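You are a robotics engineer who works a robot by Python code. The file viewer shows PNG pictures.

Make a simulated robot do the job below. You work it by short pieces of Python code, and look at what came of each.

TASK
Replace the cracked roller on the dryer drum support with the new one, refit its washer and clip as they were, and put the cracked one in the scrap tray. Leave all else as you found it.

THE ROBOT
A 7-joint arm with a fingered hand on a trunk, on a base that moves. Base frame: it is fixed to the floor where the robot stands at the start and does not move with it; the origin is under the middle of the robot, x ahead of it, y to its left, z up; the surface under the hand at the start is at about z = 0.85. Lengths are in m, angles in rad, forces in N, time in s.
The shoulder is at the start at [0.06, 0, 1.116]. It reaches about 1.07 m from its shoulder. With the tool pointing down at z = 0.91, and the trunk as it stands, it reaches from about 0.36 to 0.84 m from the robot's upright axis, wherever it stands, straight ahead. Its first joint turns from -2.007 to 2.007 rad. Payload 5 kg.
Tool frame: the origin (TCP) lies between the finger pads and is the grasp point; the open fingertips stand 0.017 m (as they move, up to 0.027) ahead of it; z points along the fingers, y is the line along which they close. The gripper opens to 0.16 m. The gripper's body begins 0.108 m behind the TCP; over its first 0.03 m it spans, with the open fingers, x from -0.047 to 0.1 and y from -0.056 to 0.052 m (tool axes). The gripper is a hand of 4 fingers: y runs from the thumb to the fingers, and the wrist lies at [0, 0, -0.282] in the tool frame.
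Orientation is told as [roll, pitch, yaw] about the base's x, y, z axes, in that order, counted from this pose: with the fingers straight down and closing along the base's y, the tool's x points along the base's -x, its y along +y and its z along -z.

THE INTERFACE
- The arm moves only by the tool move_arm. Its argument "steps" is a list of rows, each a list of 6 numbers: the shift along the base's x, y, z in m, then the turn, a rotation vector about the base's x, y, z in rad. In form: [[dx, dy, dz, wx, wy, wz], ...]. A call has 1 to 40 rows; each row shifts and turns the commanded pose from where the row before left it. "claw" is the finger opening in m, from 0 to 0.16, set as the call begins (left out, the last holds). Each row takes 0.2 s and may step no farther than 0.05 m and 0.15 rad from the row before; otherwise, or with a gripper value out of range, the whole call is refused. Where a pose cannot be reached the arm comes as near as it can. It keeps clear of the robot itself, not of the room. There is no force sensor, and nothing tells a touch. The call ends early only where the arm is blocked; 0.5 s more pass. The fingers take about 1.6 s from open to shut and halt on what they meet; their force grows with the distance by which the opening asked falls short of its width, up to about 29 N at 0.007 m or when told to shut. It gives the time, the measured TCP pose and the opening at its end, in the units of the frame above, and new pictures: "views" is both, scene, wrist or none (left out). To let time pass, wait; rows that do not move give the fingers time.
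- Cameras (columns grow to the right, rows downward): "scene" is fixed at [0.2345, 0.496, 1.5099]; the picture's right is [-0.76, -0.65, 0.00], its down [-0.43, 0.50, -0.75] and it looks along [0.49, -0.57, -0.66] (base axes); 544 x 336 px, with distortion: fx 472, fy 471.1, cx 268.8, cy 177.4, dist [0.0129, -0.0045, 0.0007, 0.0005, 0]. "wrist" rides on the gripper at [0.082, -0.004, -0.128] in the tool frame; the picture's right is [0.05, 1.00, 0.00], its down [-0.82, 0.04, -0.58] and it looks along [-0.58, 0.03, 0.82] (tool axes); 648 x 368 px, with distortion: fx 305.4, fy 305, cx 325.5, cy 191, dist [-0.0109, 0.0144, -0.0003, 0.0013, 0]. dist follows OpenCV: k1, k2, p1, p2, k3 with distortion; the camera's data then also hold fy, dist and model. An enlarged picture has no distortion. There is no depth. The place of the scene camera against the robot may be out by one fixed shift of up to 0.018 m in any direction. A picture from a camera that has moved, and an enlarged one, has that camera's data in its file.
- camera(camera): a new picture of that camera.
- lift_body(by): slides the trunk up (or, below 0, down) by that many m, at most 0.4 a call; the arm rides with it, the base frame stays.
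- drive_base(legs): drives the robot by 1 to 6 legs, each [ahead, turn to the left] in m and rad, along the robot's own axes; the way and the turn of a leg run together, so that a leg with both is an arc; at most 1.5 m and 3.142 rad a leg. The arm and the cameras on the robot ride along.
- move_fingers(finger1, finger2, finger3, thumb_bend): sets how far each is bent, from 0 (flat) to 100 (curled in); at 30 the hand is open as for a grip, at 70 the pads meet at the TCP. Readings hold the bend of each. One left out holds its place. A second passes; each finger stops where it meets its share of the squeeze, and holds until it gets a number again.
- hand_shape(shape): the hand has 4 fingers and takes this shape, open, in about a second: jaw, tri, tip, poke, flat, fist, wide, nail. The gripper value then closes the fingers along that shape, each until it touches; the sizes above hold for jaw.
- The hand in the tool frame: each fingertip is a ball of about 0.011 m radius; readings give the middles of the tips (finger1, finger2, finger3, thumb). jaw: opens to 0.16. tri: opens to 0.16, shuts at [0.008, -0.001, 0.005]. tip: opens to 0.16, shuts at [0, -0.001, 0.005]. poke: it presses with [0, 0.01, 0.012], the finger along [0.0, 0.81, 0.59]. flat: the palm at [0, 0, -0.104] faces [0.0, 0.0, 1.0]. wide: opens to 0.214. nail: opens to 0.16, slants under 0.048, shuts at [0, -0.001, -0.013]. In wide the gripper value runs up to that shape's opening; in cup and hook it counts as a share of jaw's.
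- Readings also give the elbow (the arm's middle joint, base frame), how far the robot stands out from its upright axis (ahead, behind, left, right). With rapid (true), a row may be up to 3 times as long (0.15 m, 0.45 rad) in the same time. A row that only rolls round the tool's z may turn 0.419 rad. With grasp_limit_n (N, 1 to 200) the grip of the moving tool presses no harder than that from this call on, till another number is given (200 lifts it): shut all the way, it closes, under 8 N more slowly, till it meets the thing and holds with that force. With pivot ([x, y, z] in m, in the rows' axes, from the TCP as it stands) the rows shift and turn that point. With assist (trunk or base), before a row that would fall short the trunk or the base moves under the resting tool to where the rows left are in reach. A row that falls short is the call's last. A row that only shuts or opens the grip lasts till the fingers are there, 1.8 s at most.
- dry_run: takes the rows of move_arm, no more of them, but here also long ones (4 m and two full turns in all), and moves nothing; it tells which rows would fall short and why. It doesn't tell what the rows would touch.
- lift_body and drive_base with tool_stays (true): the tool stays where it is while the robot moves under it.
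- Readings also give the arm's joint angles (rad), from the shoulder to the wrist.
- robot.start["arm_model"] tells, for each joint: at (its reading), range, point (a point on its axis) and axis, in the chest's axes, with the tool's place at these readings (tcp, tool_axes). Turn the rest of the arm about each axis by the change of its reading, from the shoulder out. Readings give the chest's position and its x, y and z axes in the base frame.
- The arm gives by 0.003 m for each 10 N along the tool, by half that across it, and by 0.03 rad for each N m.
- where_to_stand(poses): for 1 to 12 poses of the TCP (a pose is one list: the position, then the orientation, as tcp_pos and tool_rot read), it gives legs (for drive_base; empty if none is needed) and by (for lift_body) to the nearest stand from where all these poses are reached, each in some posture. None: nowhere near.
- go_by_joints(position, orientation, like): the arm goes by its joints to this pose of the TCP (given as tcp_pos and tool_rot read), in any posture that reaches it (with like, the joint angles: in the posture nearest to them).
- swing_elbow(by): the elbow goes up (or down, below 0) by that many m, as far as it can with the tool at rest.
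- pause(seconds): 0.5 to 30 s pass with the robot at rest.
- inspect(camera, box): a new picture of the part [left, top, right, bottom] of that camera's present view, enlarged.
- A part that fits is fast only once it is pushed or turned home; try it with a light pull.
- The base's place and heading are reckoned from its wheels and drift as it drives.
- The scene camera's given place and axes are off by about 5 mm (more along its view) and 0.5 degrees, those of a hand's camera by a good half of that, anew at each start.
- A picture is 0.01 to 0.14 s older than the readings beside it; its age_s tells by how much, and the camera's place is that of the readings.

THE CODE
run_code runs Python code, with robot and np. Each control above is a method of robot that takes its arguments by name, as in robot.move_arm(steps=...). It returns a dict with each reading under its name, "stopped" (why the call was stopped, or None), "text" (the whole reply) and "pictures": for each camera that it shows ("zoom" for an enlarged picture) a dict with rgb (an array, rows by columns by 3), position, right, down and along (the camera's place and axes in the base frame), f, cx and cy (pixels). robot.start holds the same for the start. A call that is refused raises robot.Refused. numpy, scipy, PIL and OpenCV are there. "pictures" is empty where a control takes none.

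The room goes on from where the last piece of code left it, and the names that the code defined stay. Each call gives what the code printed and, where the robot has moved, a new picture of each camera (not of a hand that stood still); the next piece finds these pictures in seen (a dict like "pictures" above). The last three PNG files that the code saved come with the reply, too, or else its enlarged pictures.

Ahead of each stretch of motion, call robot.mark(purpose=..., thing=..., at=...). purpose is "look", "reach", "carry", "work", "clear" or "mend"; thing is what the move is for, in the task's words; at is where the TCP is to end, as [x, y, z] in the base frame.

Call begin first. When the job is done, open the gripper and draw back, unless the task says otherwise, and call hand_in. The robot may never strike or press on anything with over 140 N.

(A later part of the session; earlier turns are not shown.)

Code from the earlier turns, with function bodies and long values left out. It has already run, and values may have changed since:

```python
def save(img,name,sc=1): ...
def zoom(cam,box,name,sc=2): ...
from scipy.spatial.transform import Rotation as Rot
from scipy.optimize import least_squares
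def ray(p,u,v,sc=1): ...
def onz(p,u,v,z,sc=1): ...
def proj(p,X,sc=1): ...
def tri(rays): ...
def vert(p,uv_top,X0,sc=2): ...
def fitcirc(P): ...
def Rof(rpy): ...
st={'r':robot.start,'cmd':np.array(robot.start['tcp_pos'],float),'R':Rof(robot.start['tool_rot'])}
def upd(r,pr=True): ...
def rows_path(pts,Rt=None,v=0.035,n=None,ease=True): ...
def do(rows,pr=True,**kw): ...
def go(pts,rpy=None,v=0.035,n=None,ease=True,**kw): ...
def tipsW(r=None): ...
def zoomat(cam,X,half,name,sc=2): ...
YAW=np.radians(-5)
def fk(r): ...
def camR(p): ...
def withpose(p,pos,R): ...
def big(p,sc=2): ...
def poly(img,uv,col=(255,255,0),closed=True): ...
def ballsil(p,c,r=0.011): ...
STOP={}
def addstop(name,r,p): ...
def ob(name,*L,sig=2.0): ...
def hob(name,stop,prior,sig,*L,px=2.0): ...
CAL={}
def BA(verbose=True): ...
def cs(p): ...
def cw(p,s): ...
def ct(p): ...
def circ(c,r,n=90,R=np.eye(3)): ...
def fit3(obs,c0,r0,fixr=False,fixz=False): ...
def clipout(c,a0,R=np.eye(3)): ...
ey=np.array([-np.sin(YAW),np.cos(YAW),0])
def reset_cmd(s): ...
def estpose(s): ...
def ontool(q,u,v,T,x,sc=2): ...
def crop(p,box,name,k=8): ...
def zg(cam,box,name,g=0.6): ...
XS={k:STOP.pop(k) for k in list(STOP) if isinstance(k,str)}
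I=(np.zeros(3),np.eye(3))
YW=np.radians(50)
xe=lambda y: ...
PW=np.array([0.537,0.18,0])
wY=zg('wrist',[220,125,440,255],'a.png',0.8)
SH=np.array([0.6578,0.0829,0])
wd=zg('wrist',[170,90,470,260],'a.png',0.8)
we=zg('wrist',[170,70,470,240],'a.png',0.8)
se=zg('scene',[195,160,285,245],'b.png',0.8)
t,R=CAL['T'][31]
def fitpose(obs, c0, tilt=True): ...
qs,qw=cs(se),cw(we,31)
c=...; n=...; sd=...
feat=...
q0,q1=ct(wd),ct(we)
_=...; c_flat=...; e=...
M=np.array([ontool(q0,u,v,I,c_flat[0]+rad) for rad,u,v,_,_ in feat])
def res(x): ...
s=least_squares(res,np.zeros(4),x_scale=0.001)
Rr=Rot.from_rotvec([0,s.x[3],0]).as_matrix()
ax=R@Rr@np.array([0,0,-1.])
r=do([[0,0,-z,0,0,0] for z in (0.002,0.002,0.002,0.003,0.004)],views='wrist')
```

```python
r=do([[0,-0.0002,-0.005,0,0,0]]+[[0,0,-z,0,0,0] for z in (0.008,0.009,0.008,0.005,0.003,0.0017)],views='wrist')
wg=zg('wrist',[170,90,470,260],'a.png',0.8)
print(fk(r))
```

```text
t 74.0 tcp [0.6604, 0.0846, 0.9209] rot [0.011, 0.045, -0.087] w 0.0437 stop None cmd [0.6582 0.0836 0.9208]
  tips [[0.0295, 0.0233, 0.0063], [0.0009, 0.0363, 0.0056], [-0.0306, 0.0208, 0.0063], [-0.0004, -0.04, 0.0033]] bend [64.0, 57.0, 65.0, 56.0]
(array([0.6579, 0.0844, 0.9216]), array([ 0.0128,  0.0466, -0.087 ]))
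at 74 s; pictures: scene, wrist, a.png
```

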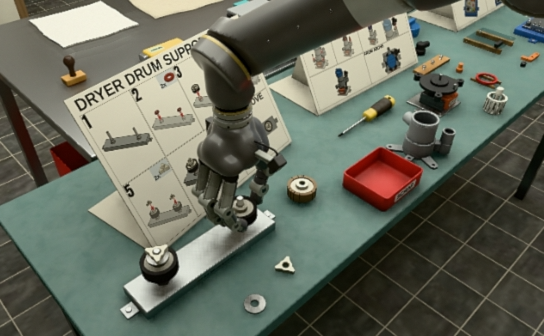

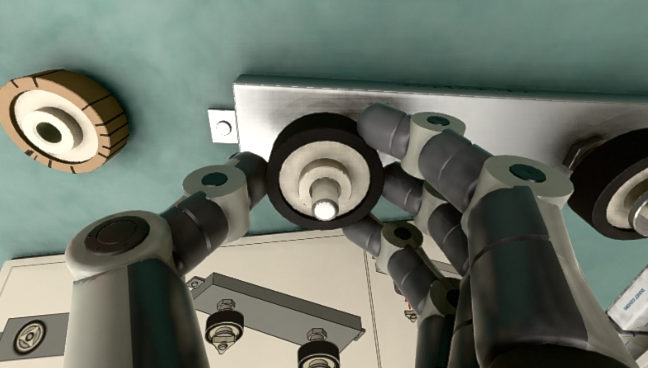

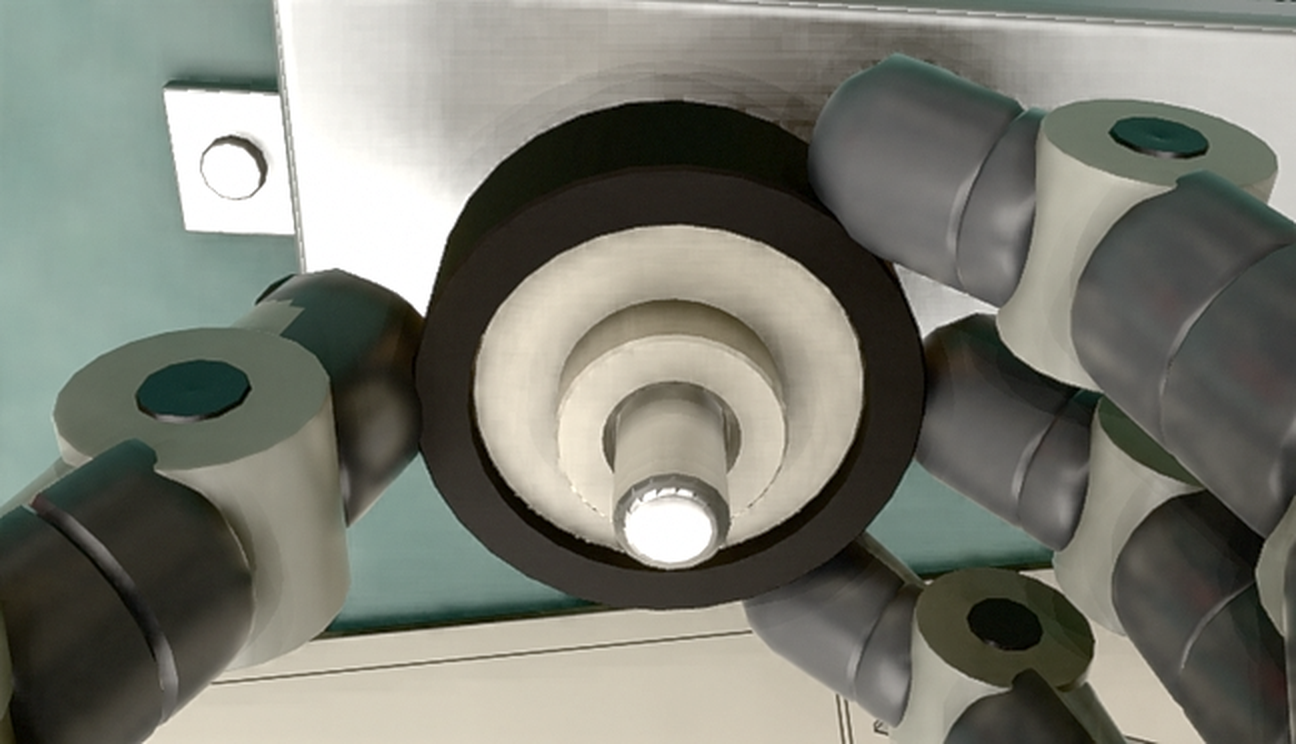

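```python
robot.mark(purpose='clear',thing='new roller',at=[0.63,0.10,0.99])
r=do([[0]*6],claw=0.08)
c0=st['cmd'].copy()
r=go([c0+[0,0,0.06],[0.625,0.105,0.992]],[0,0,np.radians(5)],v=0.03)
robot.mark(purpose='reach',thing='washer',at=[0.537,0.18,0.852])
upd(robot.hand_shape(shape='nail'))
sg=zg('scene',[195,175,285,231],'b.png',0.8)
sh=zg('scene',[210,275,300,331],'c.png',0.8)
r=go([PW+[0.005,-0.005,0.985],PW+[0,0,0.92],PW+[0,0,0.862]],[0,0,YW],v=0.022,claw=0.046,grasp_limit_n=200,views='wrist')
addstop(33,r,r['pictures']['wrist']); print(estpose(33))
wh=zg('wrist',[220,115,440,245],'a.png',0.8)
```

```text
t 75.3 tcp [0.6604, 0.0846, 0.9208] rot [0.011, 0.045, -0.087] w 0.081 stop None cmd [0.6582 0.0836 0.9208]
  tips [[0.0303, 0.0502, 0.0065], [0.0004, 0.0505, 0.0065], [-0.0302, 0.0505, 0.0063], [0.0, -0.0537, 0.004]] bend [50.0, 50.0, 50.0, 49.0]
t 76.7 tcp [0.6228, 0.1052, 0.9914] rot [-0.004, -0.002, 0.083] w 0.0805 stop None cmd [0.625 0.105 0.992]
  tips [[0.0303, 0.0502, 0.0065], [0.0004, 0.0505, 0.0065], [-0.0302, 0.0505, 0.0063], [-0.0001, -0.052, 0.0038]] bend [50.0, 50.0, 50.0, 50.0]
t 77.6 tcp [0.6233, 0.1049, 0.991] rot [-0.002, -0.001, 0.081] w 0.1596 stop None cmd [0.625 0.105 0.992]
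  tips [[0.0303, 0.1188, -0.009], [0.0003, 0.0902, 0.0057], [-0.03, 0.1173, -0.0108], [-0.0001, -0.0892, 0.0064]] bend [8.0, 30.0, 8.0, 31.0]
t 80.9 tcp [0.5365, 0.1796, 0.8598] rot [-0.002, -0.003, 0.871] w 0.0474 stop None cmd [0.537 0.18  0.862]
  tips [[0.0301, 0.1245, -0.0145], [0.0002, 0.0329, -0.0118], [-0.0303, 0.122, -0.0126], [-0.0003, -0.0355, -0.0131]] bend [2.0, 63.0, 3.0, 47.0]
[0.5359 0.18   0.8607]
at 81 s; pictures: scene, wrist, b.png, c.png, a.png
```

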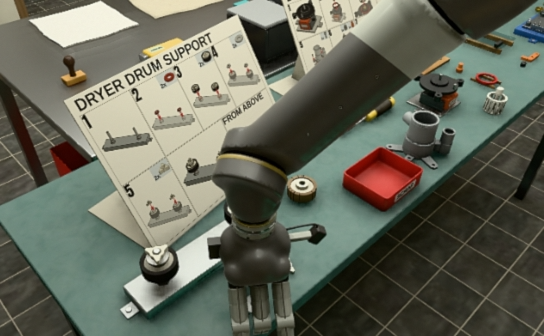

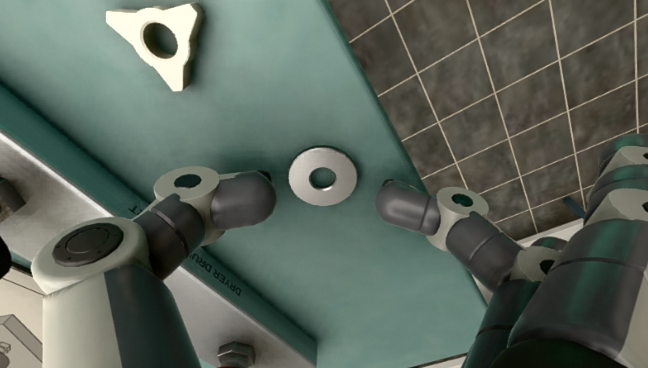

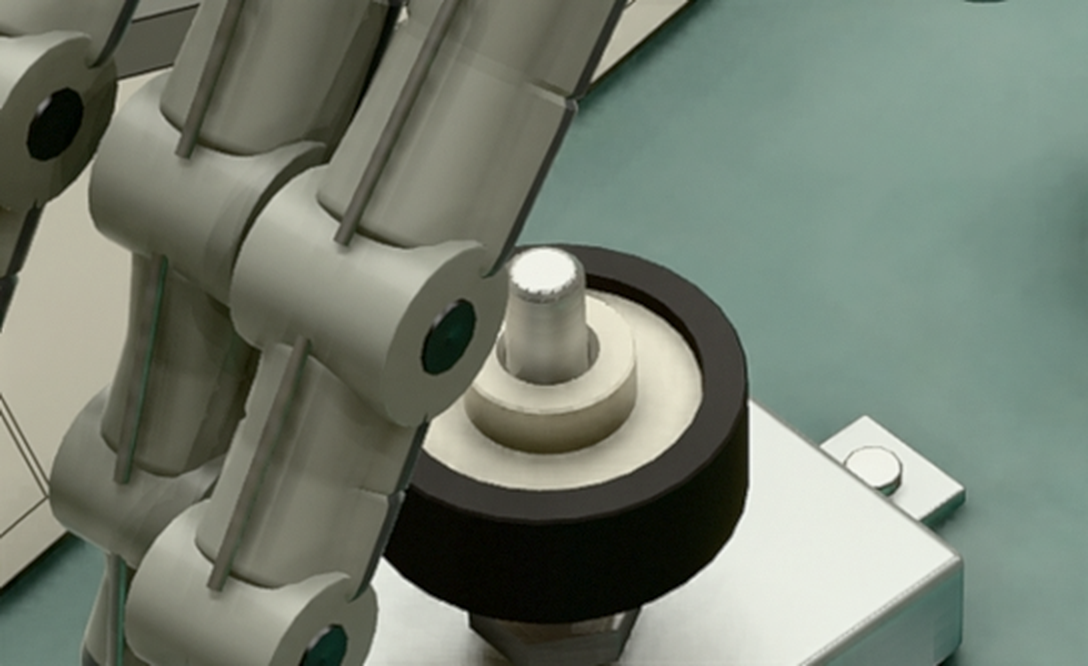

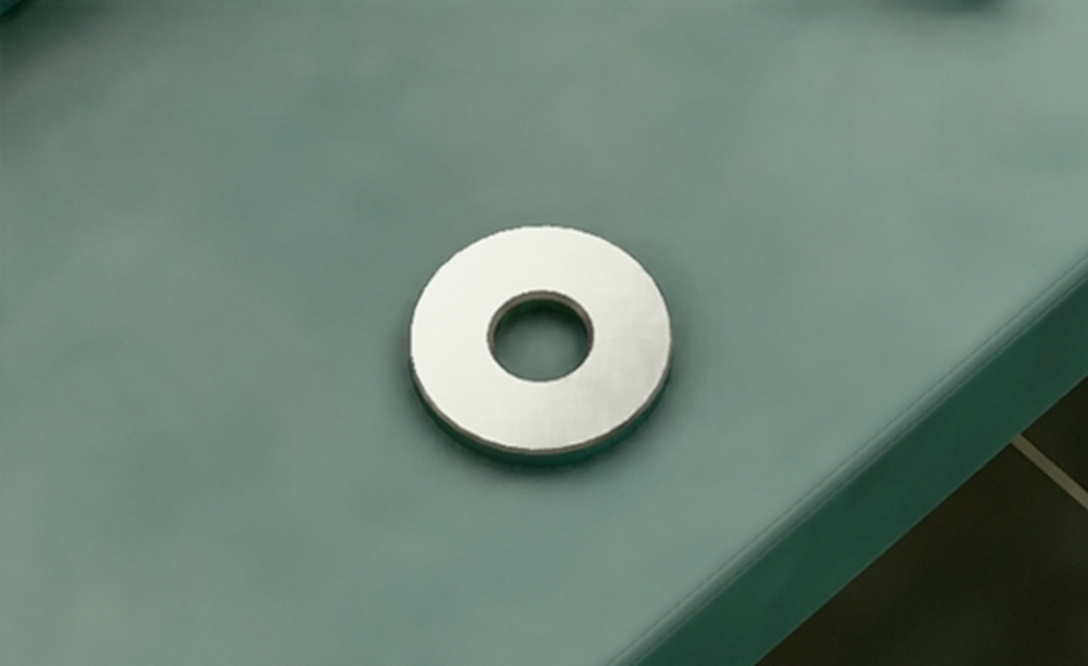

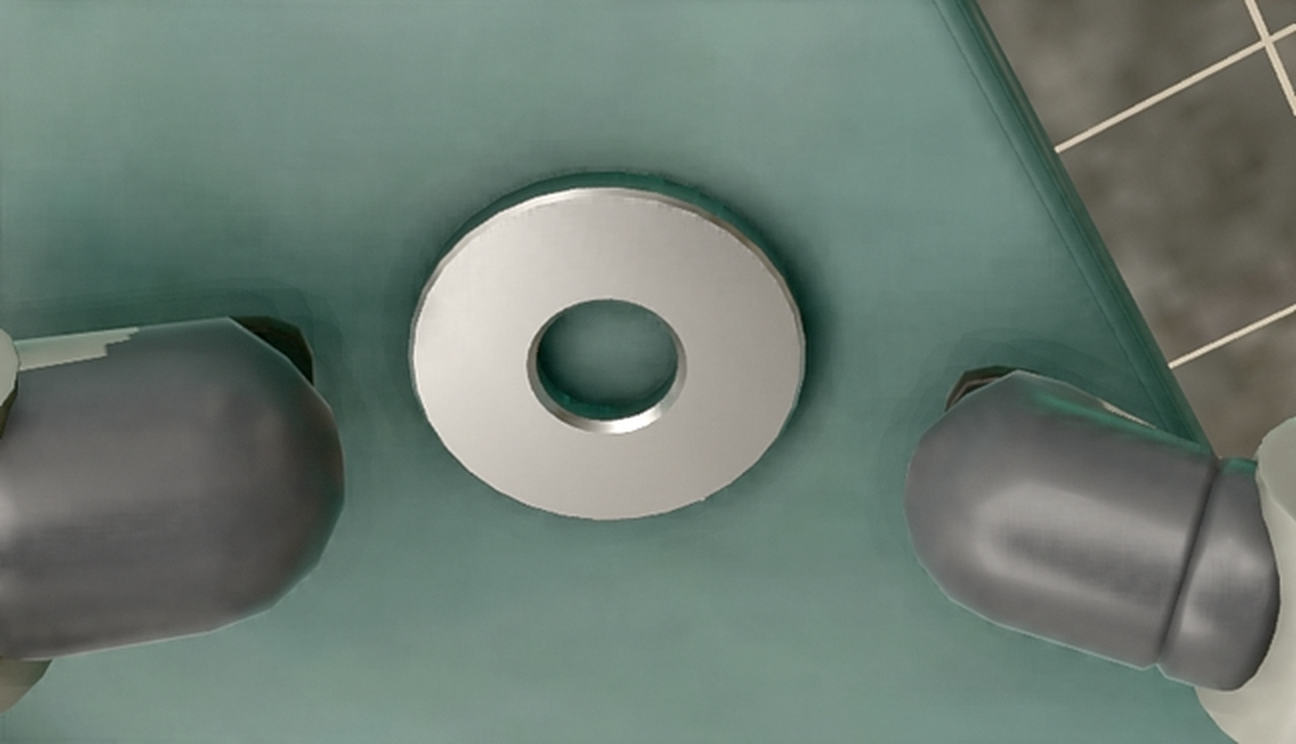

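```python
t,R=CAL['T'][33]
c,rr,e=fit3([(cw(wh,33),[(410,355),(435,270),(500,212),(607,187),(715,215),(780,275),(803,355),(780,440),(705,498),(607,519),(510,499),(440,445)])],[0.537,0.18,0.855],0.018,fixr=True);print(c,R.T@(c-t))
c2,_,_=fit3([(ct(wY),[(403,345),(428,255),(495,195),(608,170),(720,197),(790,260),(815,345),(790,435),(712,493),(608,515),(505,494),(430,435)])],[0,0,-0.003],0.018,fixr=True);print(c2)
r=go(PW+[0,0,0.8505],n=3); print(fk(r))
r=do([[0]*6,[0]*6],claw=0.0,grasp_limit_n=5,views='wrist')
wi=zg('wrist',[220,125,440,255],'a.png',0.8)
```

```text
[0.5384 0.1793 0.8545] [-0.0011 -0.0023  0.0062]
[ 0.0002 -0.0021 -0.0032]
t 82.0 tcp [0.5371, 0.1786, 0.8506] rot [-0.002, -0.001, 0.871] w 0.0474 stop None cmd [0.537  0.18   0.8505]
  tips [[0.0301, 0.1245, -0.0145], [0.0002, 0.0329, -0.0118], [-0.0303, 0.122, -0.0126], [-0.0003, -0.0355, -0.0131]] bend [2.0, 63.0, 3.0, 47.0]
(array([0.5371, 0.1796, 0.8515]), array([-0.0018, -0.0028,  0.8703]))
t 83.9 tcp [0.5373, 0.1786, 0.8507] rot [-0.002, -0.001, 0.871] w 0.0231 stop None cmd [0.537  0.18   0.8505]
  tips [[0.0294, 0.1119, -0.0053], [-0.0006, 0.0218, -0.0104], [-0.0304, 0.1123, -0.0052], [0.0, -0.0282, -0.0134]] bend [13.0, 70.0, 13.0, 53.0]
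at 84 s; pictures: scene, wrist, a.png
```

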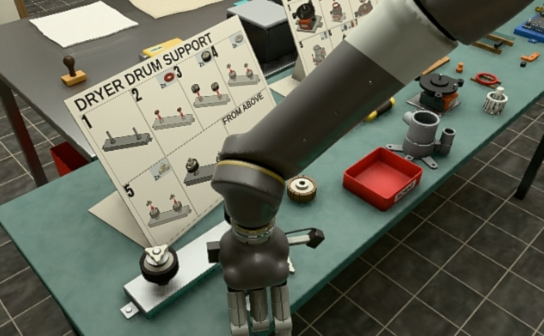

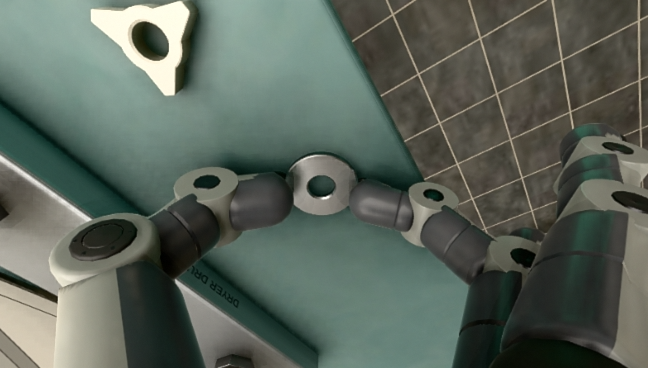

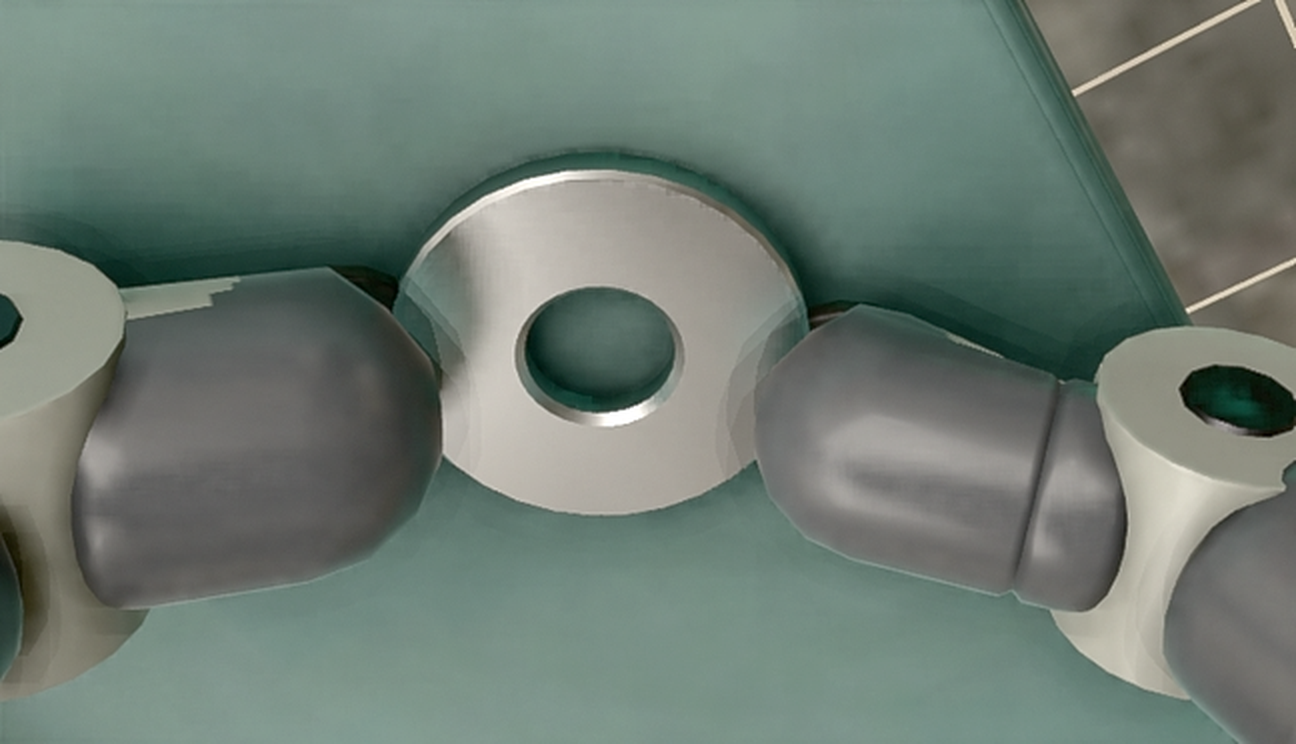

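```python
G=SH+0.003*ey
robot.mark(purpose='carry',thing='washer',at=(G+[0,0,0.929]).tolist())
r=do([[0,0,z,0,0,0] for z in (0.003,0.006,0.008)],views='wrist')
wj=zg('wrist',[220,125,440,255],'a.png',0.8)
```

```text
t 85.0 tcp [0.537, 0.1797, 0.8675] rot [-0.002, -0.001, 0.871] w 0.0229 stop None cmd [0.537  0.18   0.8675]
  tips [[0.0299, 0.1006, 0.0022], [-0.0006, 0.0218, -0.0104], [-0.03, 0.1013, 0.0021], [0.0, -0.0282, -0.0134]] bend [22.0, 70.0, 22.0, 53.0]
at 85 s; pictures: scene, wrist, a.png
```

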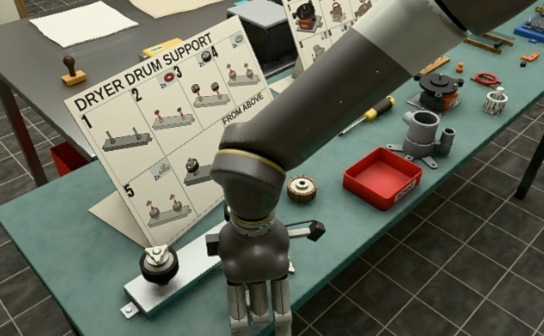

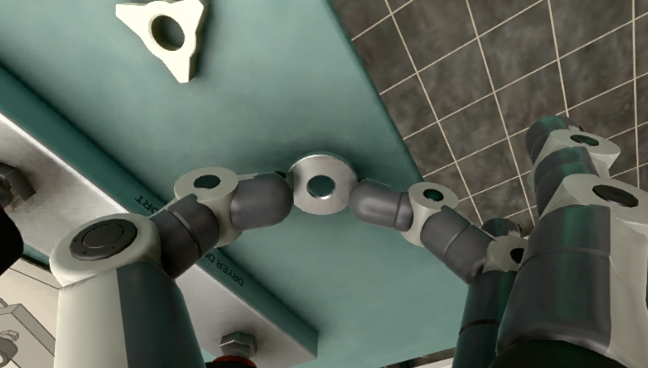

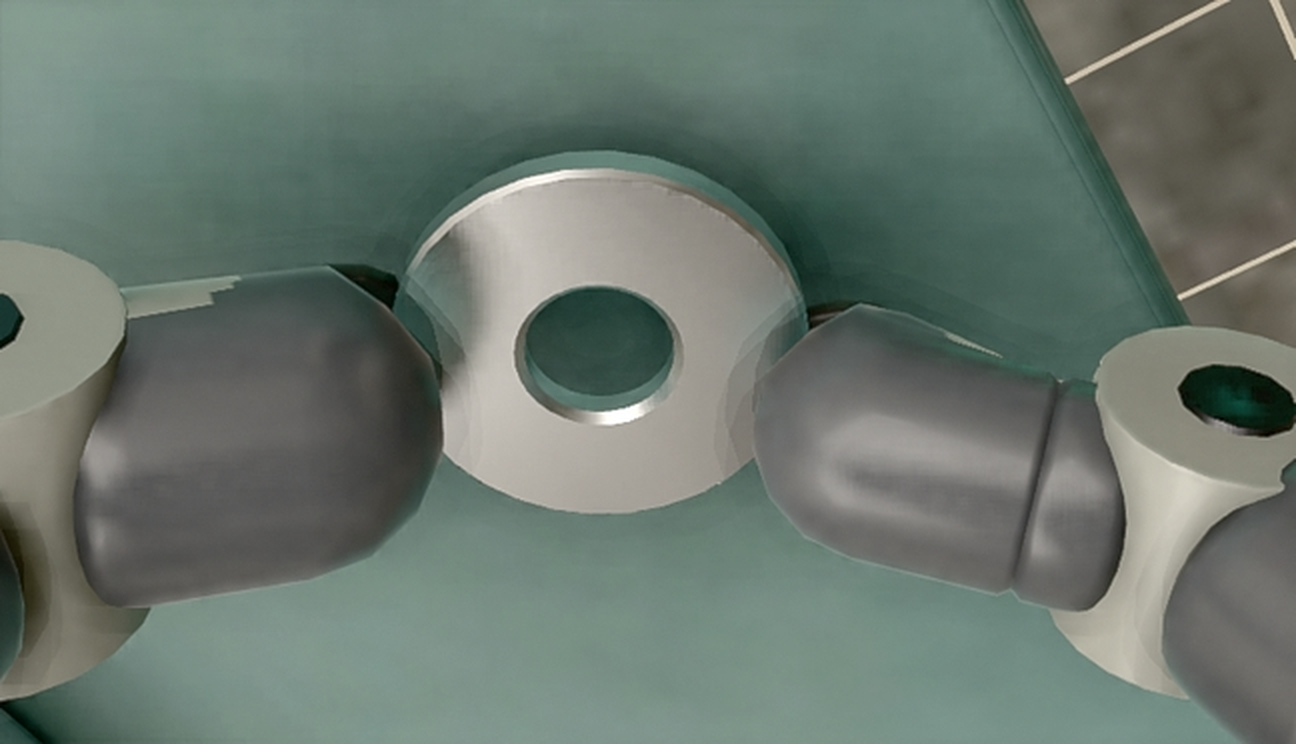

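```python
r=go([PW+[0.003,-0.005,0.955],[0.615,0.095,0.972],G+[0,0,0.967],G+[0,0,0.951]],[0,0,YAW],v=0.025)
r=do([[0]*6],views='wrist')
addstop(34,r,r['pictures']['wrist']); print(estpose(34))
wk=zg('wrist',[170,70,470,240],'a.png',0.8)
sk=zg('scene',[195,160,285,216],'b.png',0.8)
```

```text
t 88.1 tcp [0.659, 0.087, 0.9489] rot [0.002, 0.001, -0.088] w 0.0229 stop None cmd [0.6581 0.0859 0.951 ]
  tips [[0.0299, 0.1006, 0.0022], [-0.0006, 0.0218, -0.0104], [-0.03, 0.1013, 0.0021], [0.0, -0.0282, -0.0134]] bend [22.0, 70.0, 22.0, 53.0]
t 88.4 tcp [0.6593, 0.0868, 0.9484] rot [0.004, -0.001, -0.087] w 0.0229 stop None cmd [0.6581 0.0859 0.951 ]
  tips [[0.0299, 0.1006, 0.0022], [-0.0006, 0.0218, -0.0104], [-0.03, 0.1013, 0.0021], [0.0, -0.0282, -0.0134]] bend [22.0, 70.0, 22.0, 53.0]
[0.6589 0.0864 0.9492]
at 88 s; pictures: scene, wrist, a.png, b.png
```

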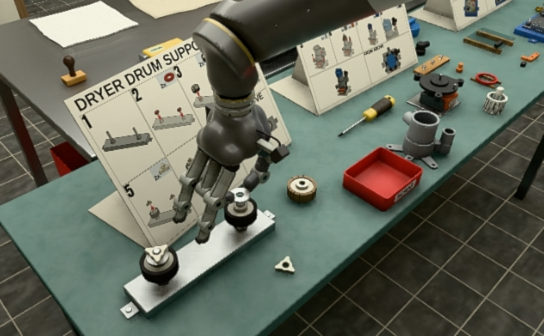

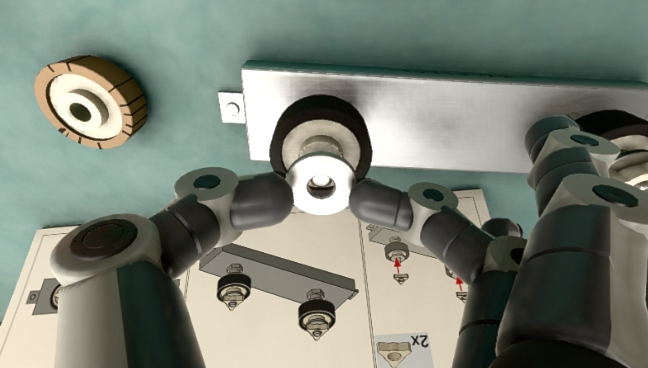

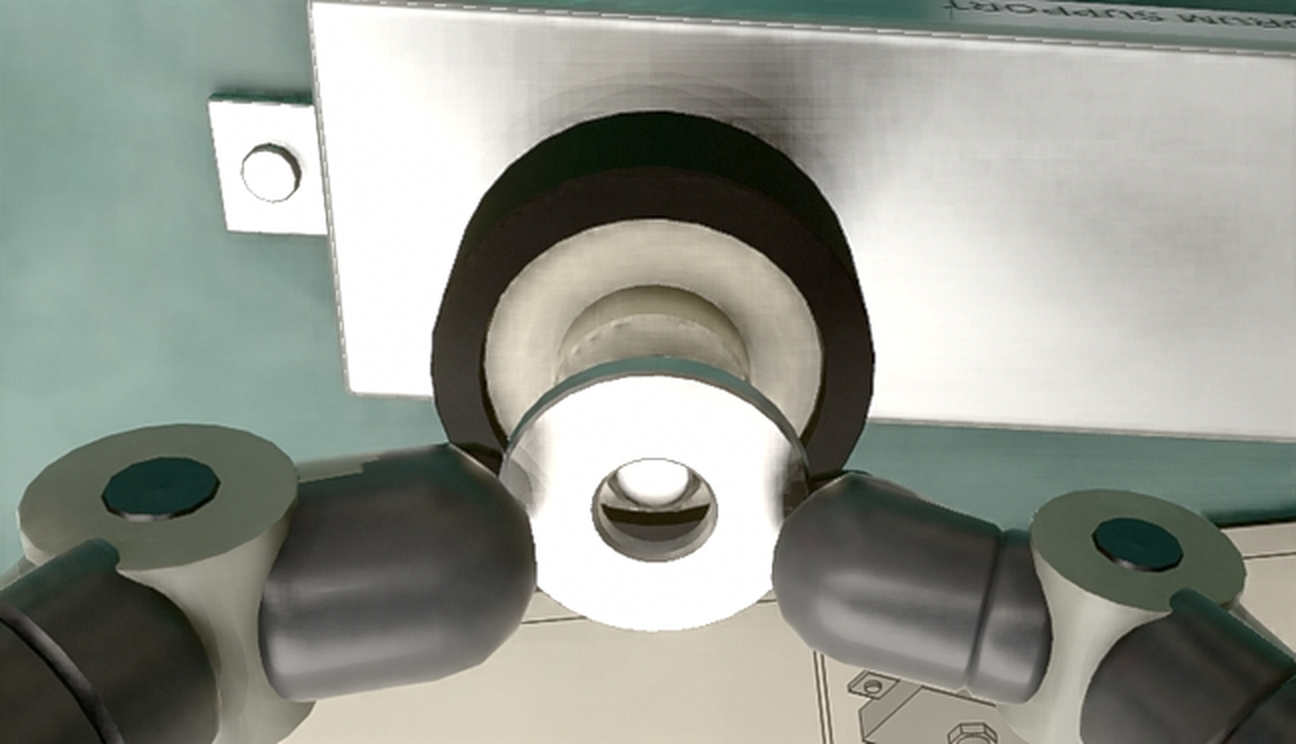

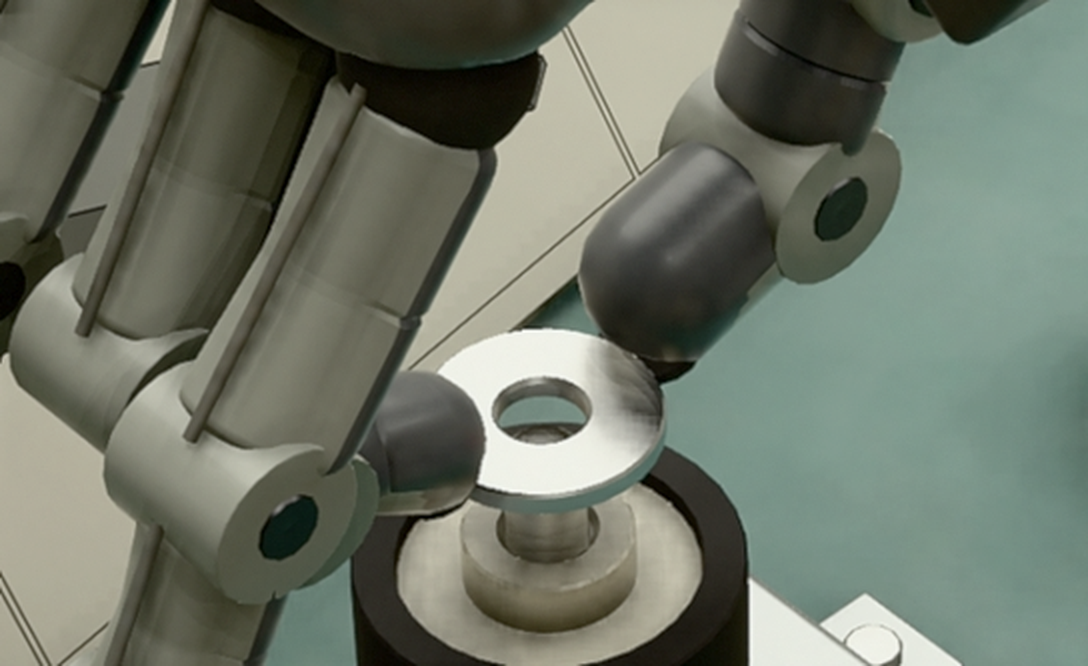

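```python
ob('rivet',(34,wk,270,175)); ob('tab1',(34,wk,208,99)); ob('tab2',(34,wk,227,230)); ob('shaft',(34,wk,653,472),sig=5)
hob('tcap34',34,[0.0127,-0.05,-0.012],[0.0007,1,1],('s',sk,842,208),(34,wk,161,487))
for s in (32,33): XS[s]=STOP.pop(s)
d=BA(False); t,R=CAL['T'][34]; print(t,CAL['P']['shaft'])
c,rr,e=fit3([(cs(sk),[(492,412),(505,387),(543,376),(580,386),(592,408),(578,433),(540,443),(505,433)]),(cw(wk,34),[(592,510),(607,474),(655,458),(701,473),(717,510),(700,547),(655,562),(609,546)])],[0.658,0.083,0.952],0.007);print(c,rr,e,c-CAL['P']['shaft'],R.T@(c-t))
```

```text
[0.6583 0.086  0.9495] [0.6579 0.0828 0.9451]
[0.6573 0.0832 0.9536] 0.007188214961405172 [ 0.06  0.1  -0.14  0.04 -0.01  0.09 -0.13 -0.01 -0.09  0.08 -0.06  0.13
 -0.13  0.03  0.    0.03] [-0.0005  0.0004  0.0085] [ 0.0007 -0.0029 -0.0042]
at 88 s; pictures: none, as the robot has not moved
```

```python
r=do([[0.0003,-0.0004,-0.002,0,0,0]]+[[0,0,-z,0,0,0] for z in (0.0025,0.0025,0.003,0.004,0.004,0.0025,0.001)],views='wrist')
addstop(35,r,r['pictures']['wrist']); print(estpose(35))
wl=zg('wrist',[220,125,440,255],'a.png',0.8)
sl=zg('scene',[195,175,285,231],'b.png',0.8)
```

```text
t 90.3 tcp [0.6585, 0.0859, 0.9289] rot [0.004, -0.001, -0.087] w 0.0228 stop None cmd [0.6584 0.0855 0.9295]
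  tips [[0.0299, 0.1006, 0.0022], [-0.0006, 0.0218, -0.0104], [-0.03, 0.1013, 0.0021], [-0.0001, -0.0267, -0.0139]] bend [22.0, 70.0, 22.0, 53.0]
[0.6582 0.0856 0.9293]
at 90 s; pictures: scene, wrist, a.png, b.png
```

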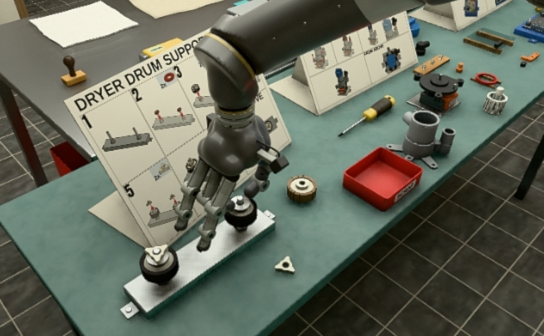

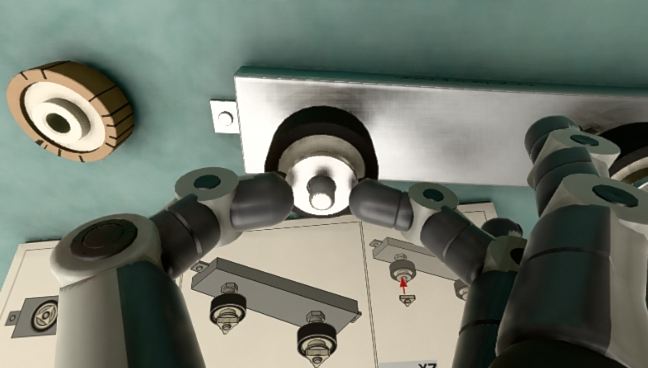

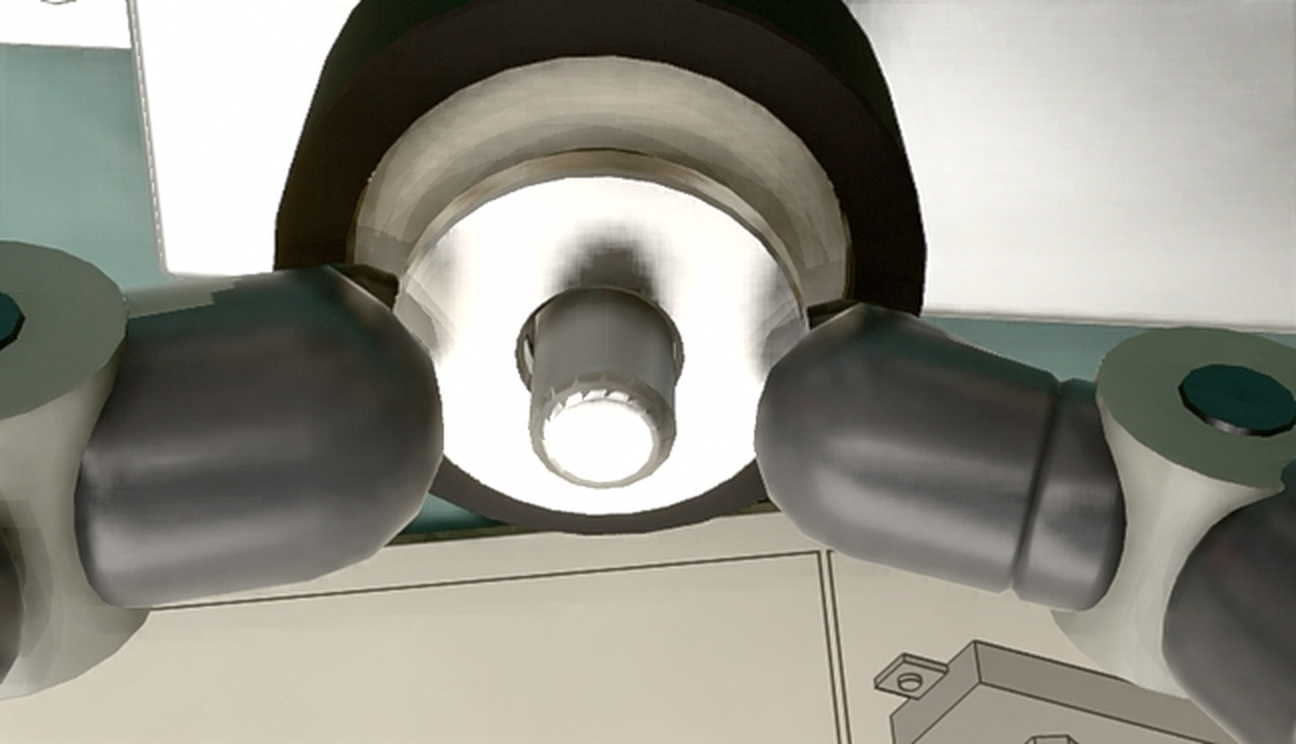

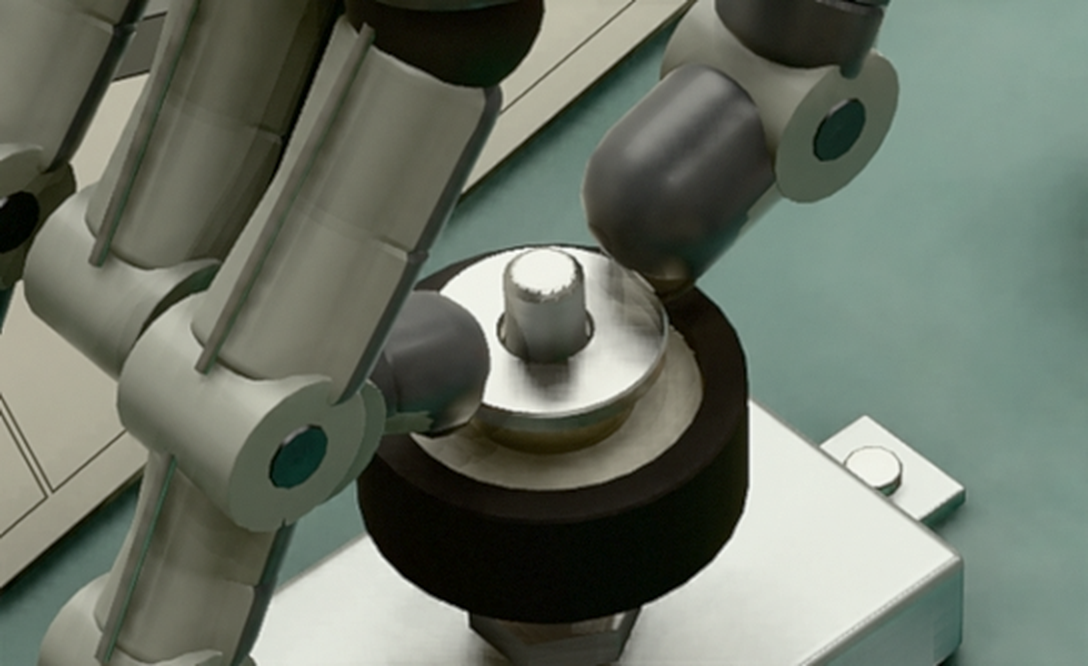

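```python
robot.mark(purpose='clear',thing='washer',at=[0.658,0.085,0.97])
r=do([[0]*6],claw=0.044)
YC=np.radians(27.4); eyc=np.array([-np.sin(YC),np.cos(YC),0]); exc=np.array([np.cos(YC),np.sin(YC),0])
PKC=np.mean([CAL['P'][f'pk{k}'] for k in range(6)],0); print(PKC)
GC=np.r_[PKC[:2],0]-0.003*eyc
robot.mark(purpose='reach',thing='clip',at=(GC+[0,0,0.8545]).tolist())
c0=st['cmd'].copy()
r=go([c0+[0,0,0.055],GC+[0.005,0,0.975],GC+[0,0,0.90],GC+[0,0,0.860]],[0.025,0,YC],v=0.03,views='wrist')
addstop(36,r,r['pictures']['wrist']); print(estpose(36))
wm=zg('wrist',[220,115,440,245],'a.png',0.8)
sm=zg('scene',[195,175,285,231],'b.png',0.8)
```

```text
t 91.8 tcp [0.6586, 0.086, 0.9289] rot [0.004, -0.001, -0.087] w 0.0425 stop None cmd [0.6584 0.0855 0.9295]
  tips [[0.0301, 0.1219, -0.0118], [-0.0004, 0.033, -0.0111], [-0.0302, 0.1257, -0.0143], [0.0002, -0.0352, -0.0135]] bend [3.0, 63.0, 1.0, 50.0]
[0.5473 0.0888 0.8593]
t 94.7 tcp [0.551, 0.0862, 0.861] rot [0.022, 0.001, 0.475] w 0.0426 stop None cmd [0.5487 0.0861 0.86  ]
  tips [[0.0301, 0.1219, -0.0118], [0.0006, 0.0326, -0.0119], [-0.0302, 0.1257, -0.0143], [0.0002, -0.0352, -0.0135]] bend [3.0, 63.0, 1.0, 50.0]
[0.55   0.0868 0.8613]
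at 95 s; pictures: scene, wrist, a.png, b.png
```

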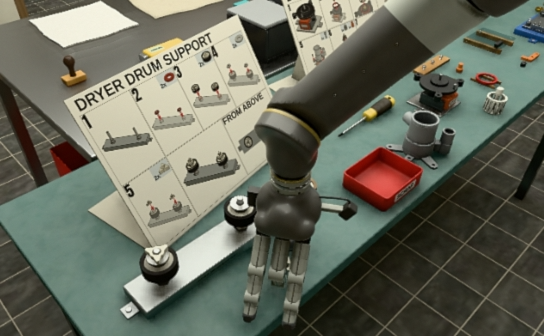

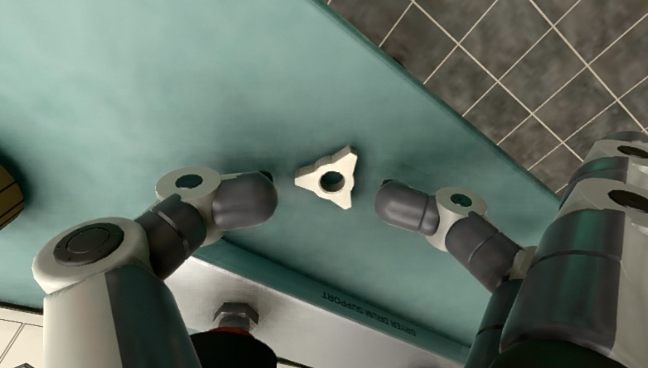

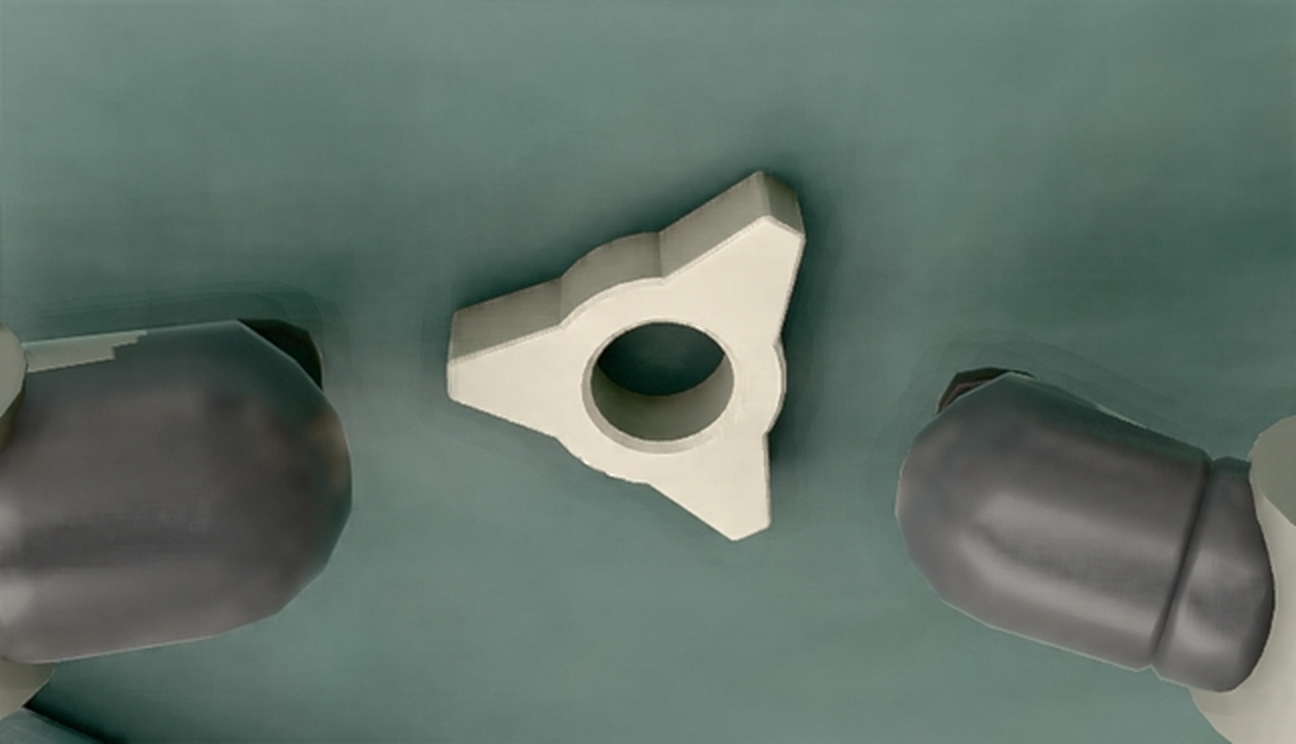

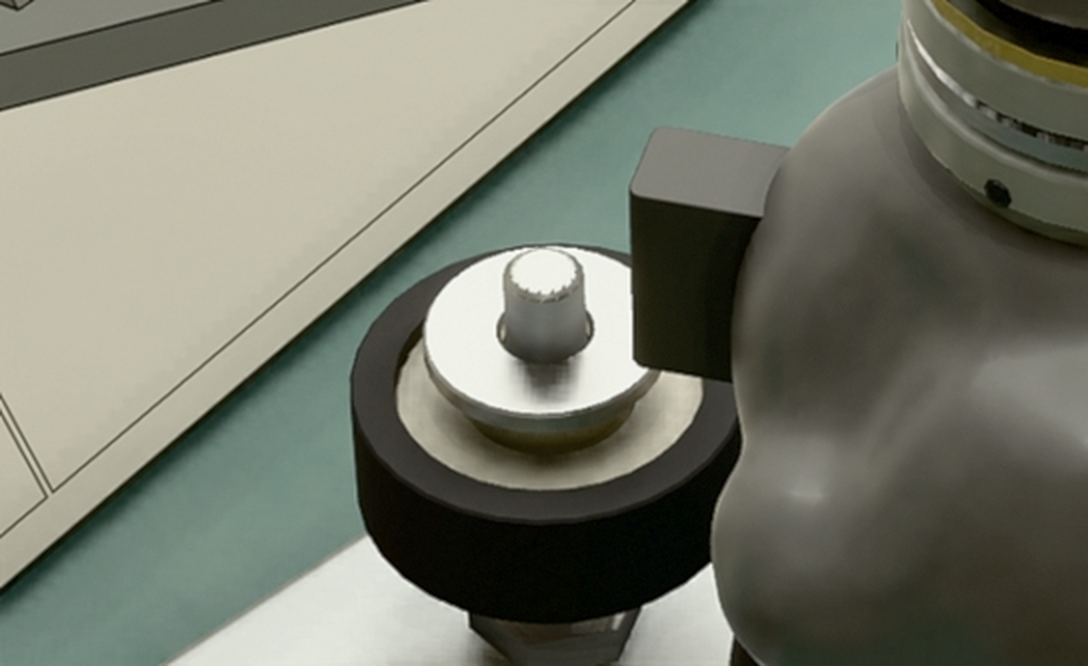

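```python
for k,b in enumerate([(766,216),(804,236),(769,527),(735,541),(449,398),(449,362)]): ob(f'pk{k}',(36,wm,*b),sig=2.5)
XS[35]=STOP.pop(35)
d=BA(False); t,R=CAL['T'][36]
P=np.array([CAL['P'][f'pk{k}'] for k in range(6)]);PKC=P.mean(0);print(t,PKC,R.T@(PKC-t),R.T@((P[4]+P[5])/2-t))
def clippose(p,pts,c0=[0,0.002,0],tilt=0.1):
    # corners in the order B1,B2,C1,C2,A1,A2 ; tool frame
    ang=np.radians([24.4,35.6,144.4,155.6,264.4,275.6]);Mo=0.019*np.c_[np.cos(ang),np.sin(ang),0*ang]
    q=ct(p)
    def res(x): return np.r_[(proj(q,x[:3]+Rot.from_rotvec(x[3:]).apply(Mo),2)-np.array(pts)).ravel()/1.5,x[3:5]/tilt]
    s=least_squares(res,np.r_[c0,0,0,0],x_scale=0.001);return s.x,np.sqrt(np.diag(np.linalg.inv(s.jac.T@s.jac))),np.round(s.fun*1.5,1)
print(clippose(wm,[(766,216),(804,236),(769,527),(735,541),(449,398),(449,362)]))
```

```text
[0.5489 0.0865 0.861 ] [0.5476 0.089  0.8597] [0.0001 0.0028 0.0014] [ 0.     -0.016   0.0008]
(array([-0.0005,  0.0028,  0.0023,  0.0172, -0.0114, -0.0109]), array([0.0003, 0.0001, 0.0005, 0.0103, 0.01  , 0.0044]), array([ 1. , -0.4, -1. ,  0.5,  0.8, -0.3, -0.7,  0.3,  0.3, -0.5, -0.3,
        0.4,  0.3, -0.2]))
at 95 s; pictures: none, as the robot has not moved
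```

```python
r=go(st['cmd']+[0,0,-0.0058],n=3,claw=0.036); print(fk(r))
r=do([[0]*6],claw=0.0,grasp_limit_n=6,views='wrist')
addstop(37,r,r['pictures']['wrist']); print(estpose(37)); XS[37]=STOP.pop(37)
wn=zg('wrist',[220,125,440,255],'a.png',0.8)
```

```text
t 95.8 tcp [0.5493, 0.0857, 0.8554] rot [0.022, 0.001, 0.473] w 0.0363 stop None cmd [0.5487 0.0861 0.8542]
  tips [[0.0302, 0.1199, -0.0096], [0.0002, 0.027, -0.0128], [-0.0299, 0.1185, -0.01], [0.0002, -0.0299, -0.0142]] bend [5.0, 67.0, 5.0, 51.0]
(array([0.5483, 0.0853, 0.8553]), array([0.0212, 0.0019, 0.4746]))
t 97.3 tcp [0.5494, 0.0857, 0.8554] rot [0.022, 0.001, 0.473] w 0.0205 stop None cmd [0.5487 0.0861 0.8542]
  tips [[0.0302, 0.1064, 0.0001], [0.0, 0.0198, -0.0127], [-0.0297, 0.1124, -0.0054], [-0.0008, -0.0255, -0.0143]] bend [16.0, 71.0, 12.0, 54.0]
[0.549  0.0857 0.8555]
at 97 s; pictures: scene, wrist, a.png
```

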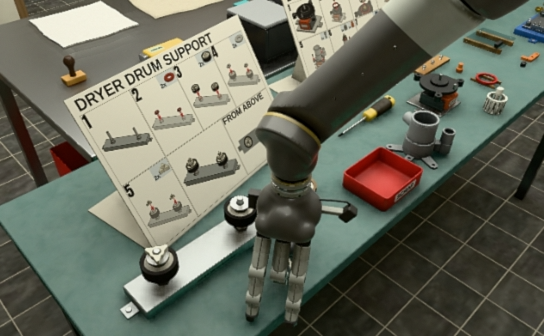

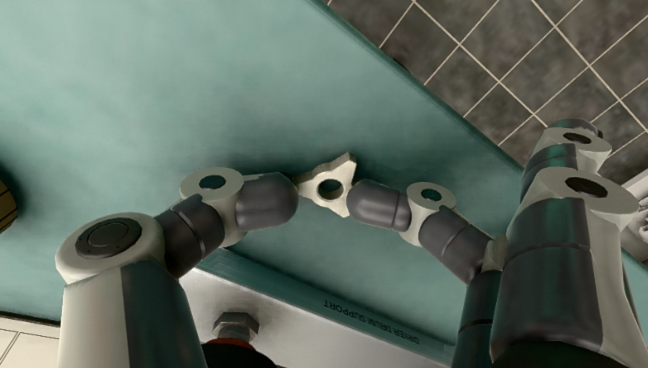

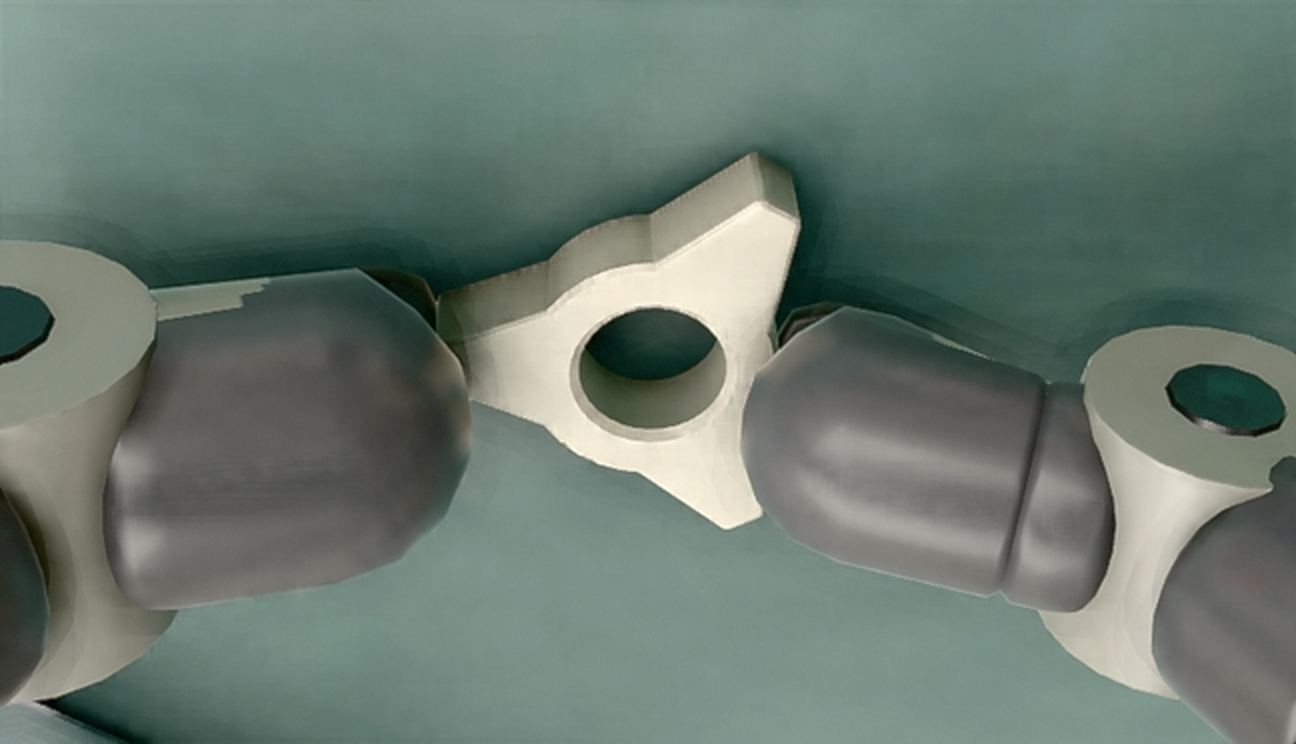

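```python
G=SH-0.002*ey
robot.mark(purpose='carry',thing='clip',at=(G+[0,0,0.938]).tolist())
r=do([[0,0,z,0,0,0] for z in (0.003,0.006,0.008)],views='wrist')
wo=zg('wrist',[220,125,440,255],'a.png',0.8)
```

```text
t 98.4 tcp [0.5508, 0.0856, 0.87] rot [0.022, 0.001, 0.473] w 0.0207 stop None cmd [0.5487 0.0861 0.8712]
  tips [[0.0301, 0.1017, 0.0014], [0.0, 0.0198, -0.0127], [-0.0295, 0.0973, 0.0036], [-0.0008, -0.0255, -0.0143]] bend [19.0, 71.0, 24.0, 54.0]
at 98 s; pictures: scene, wrist, a.png
```

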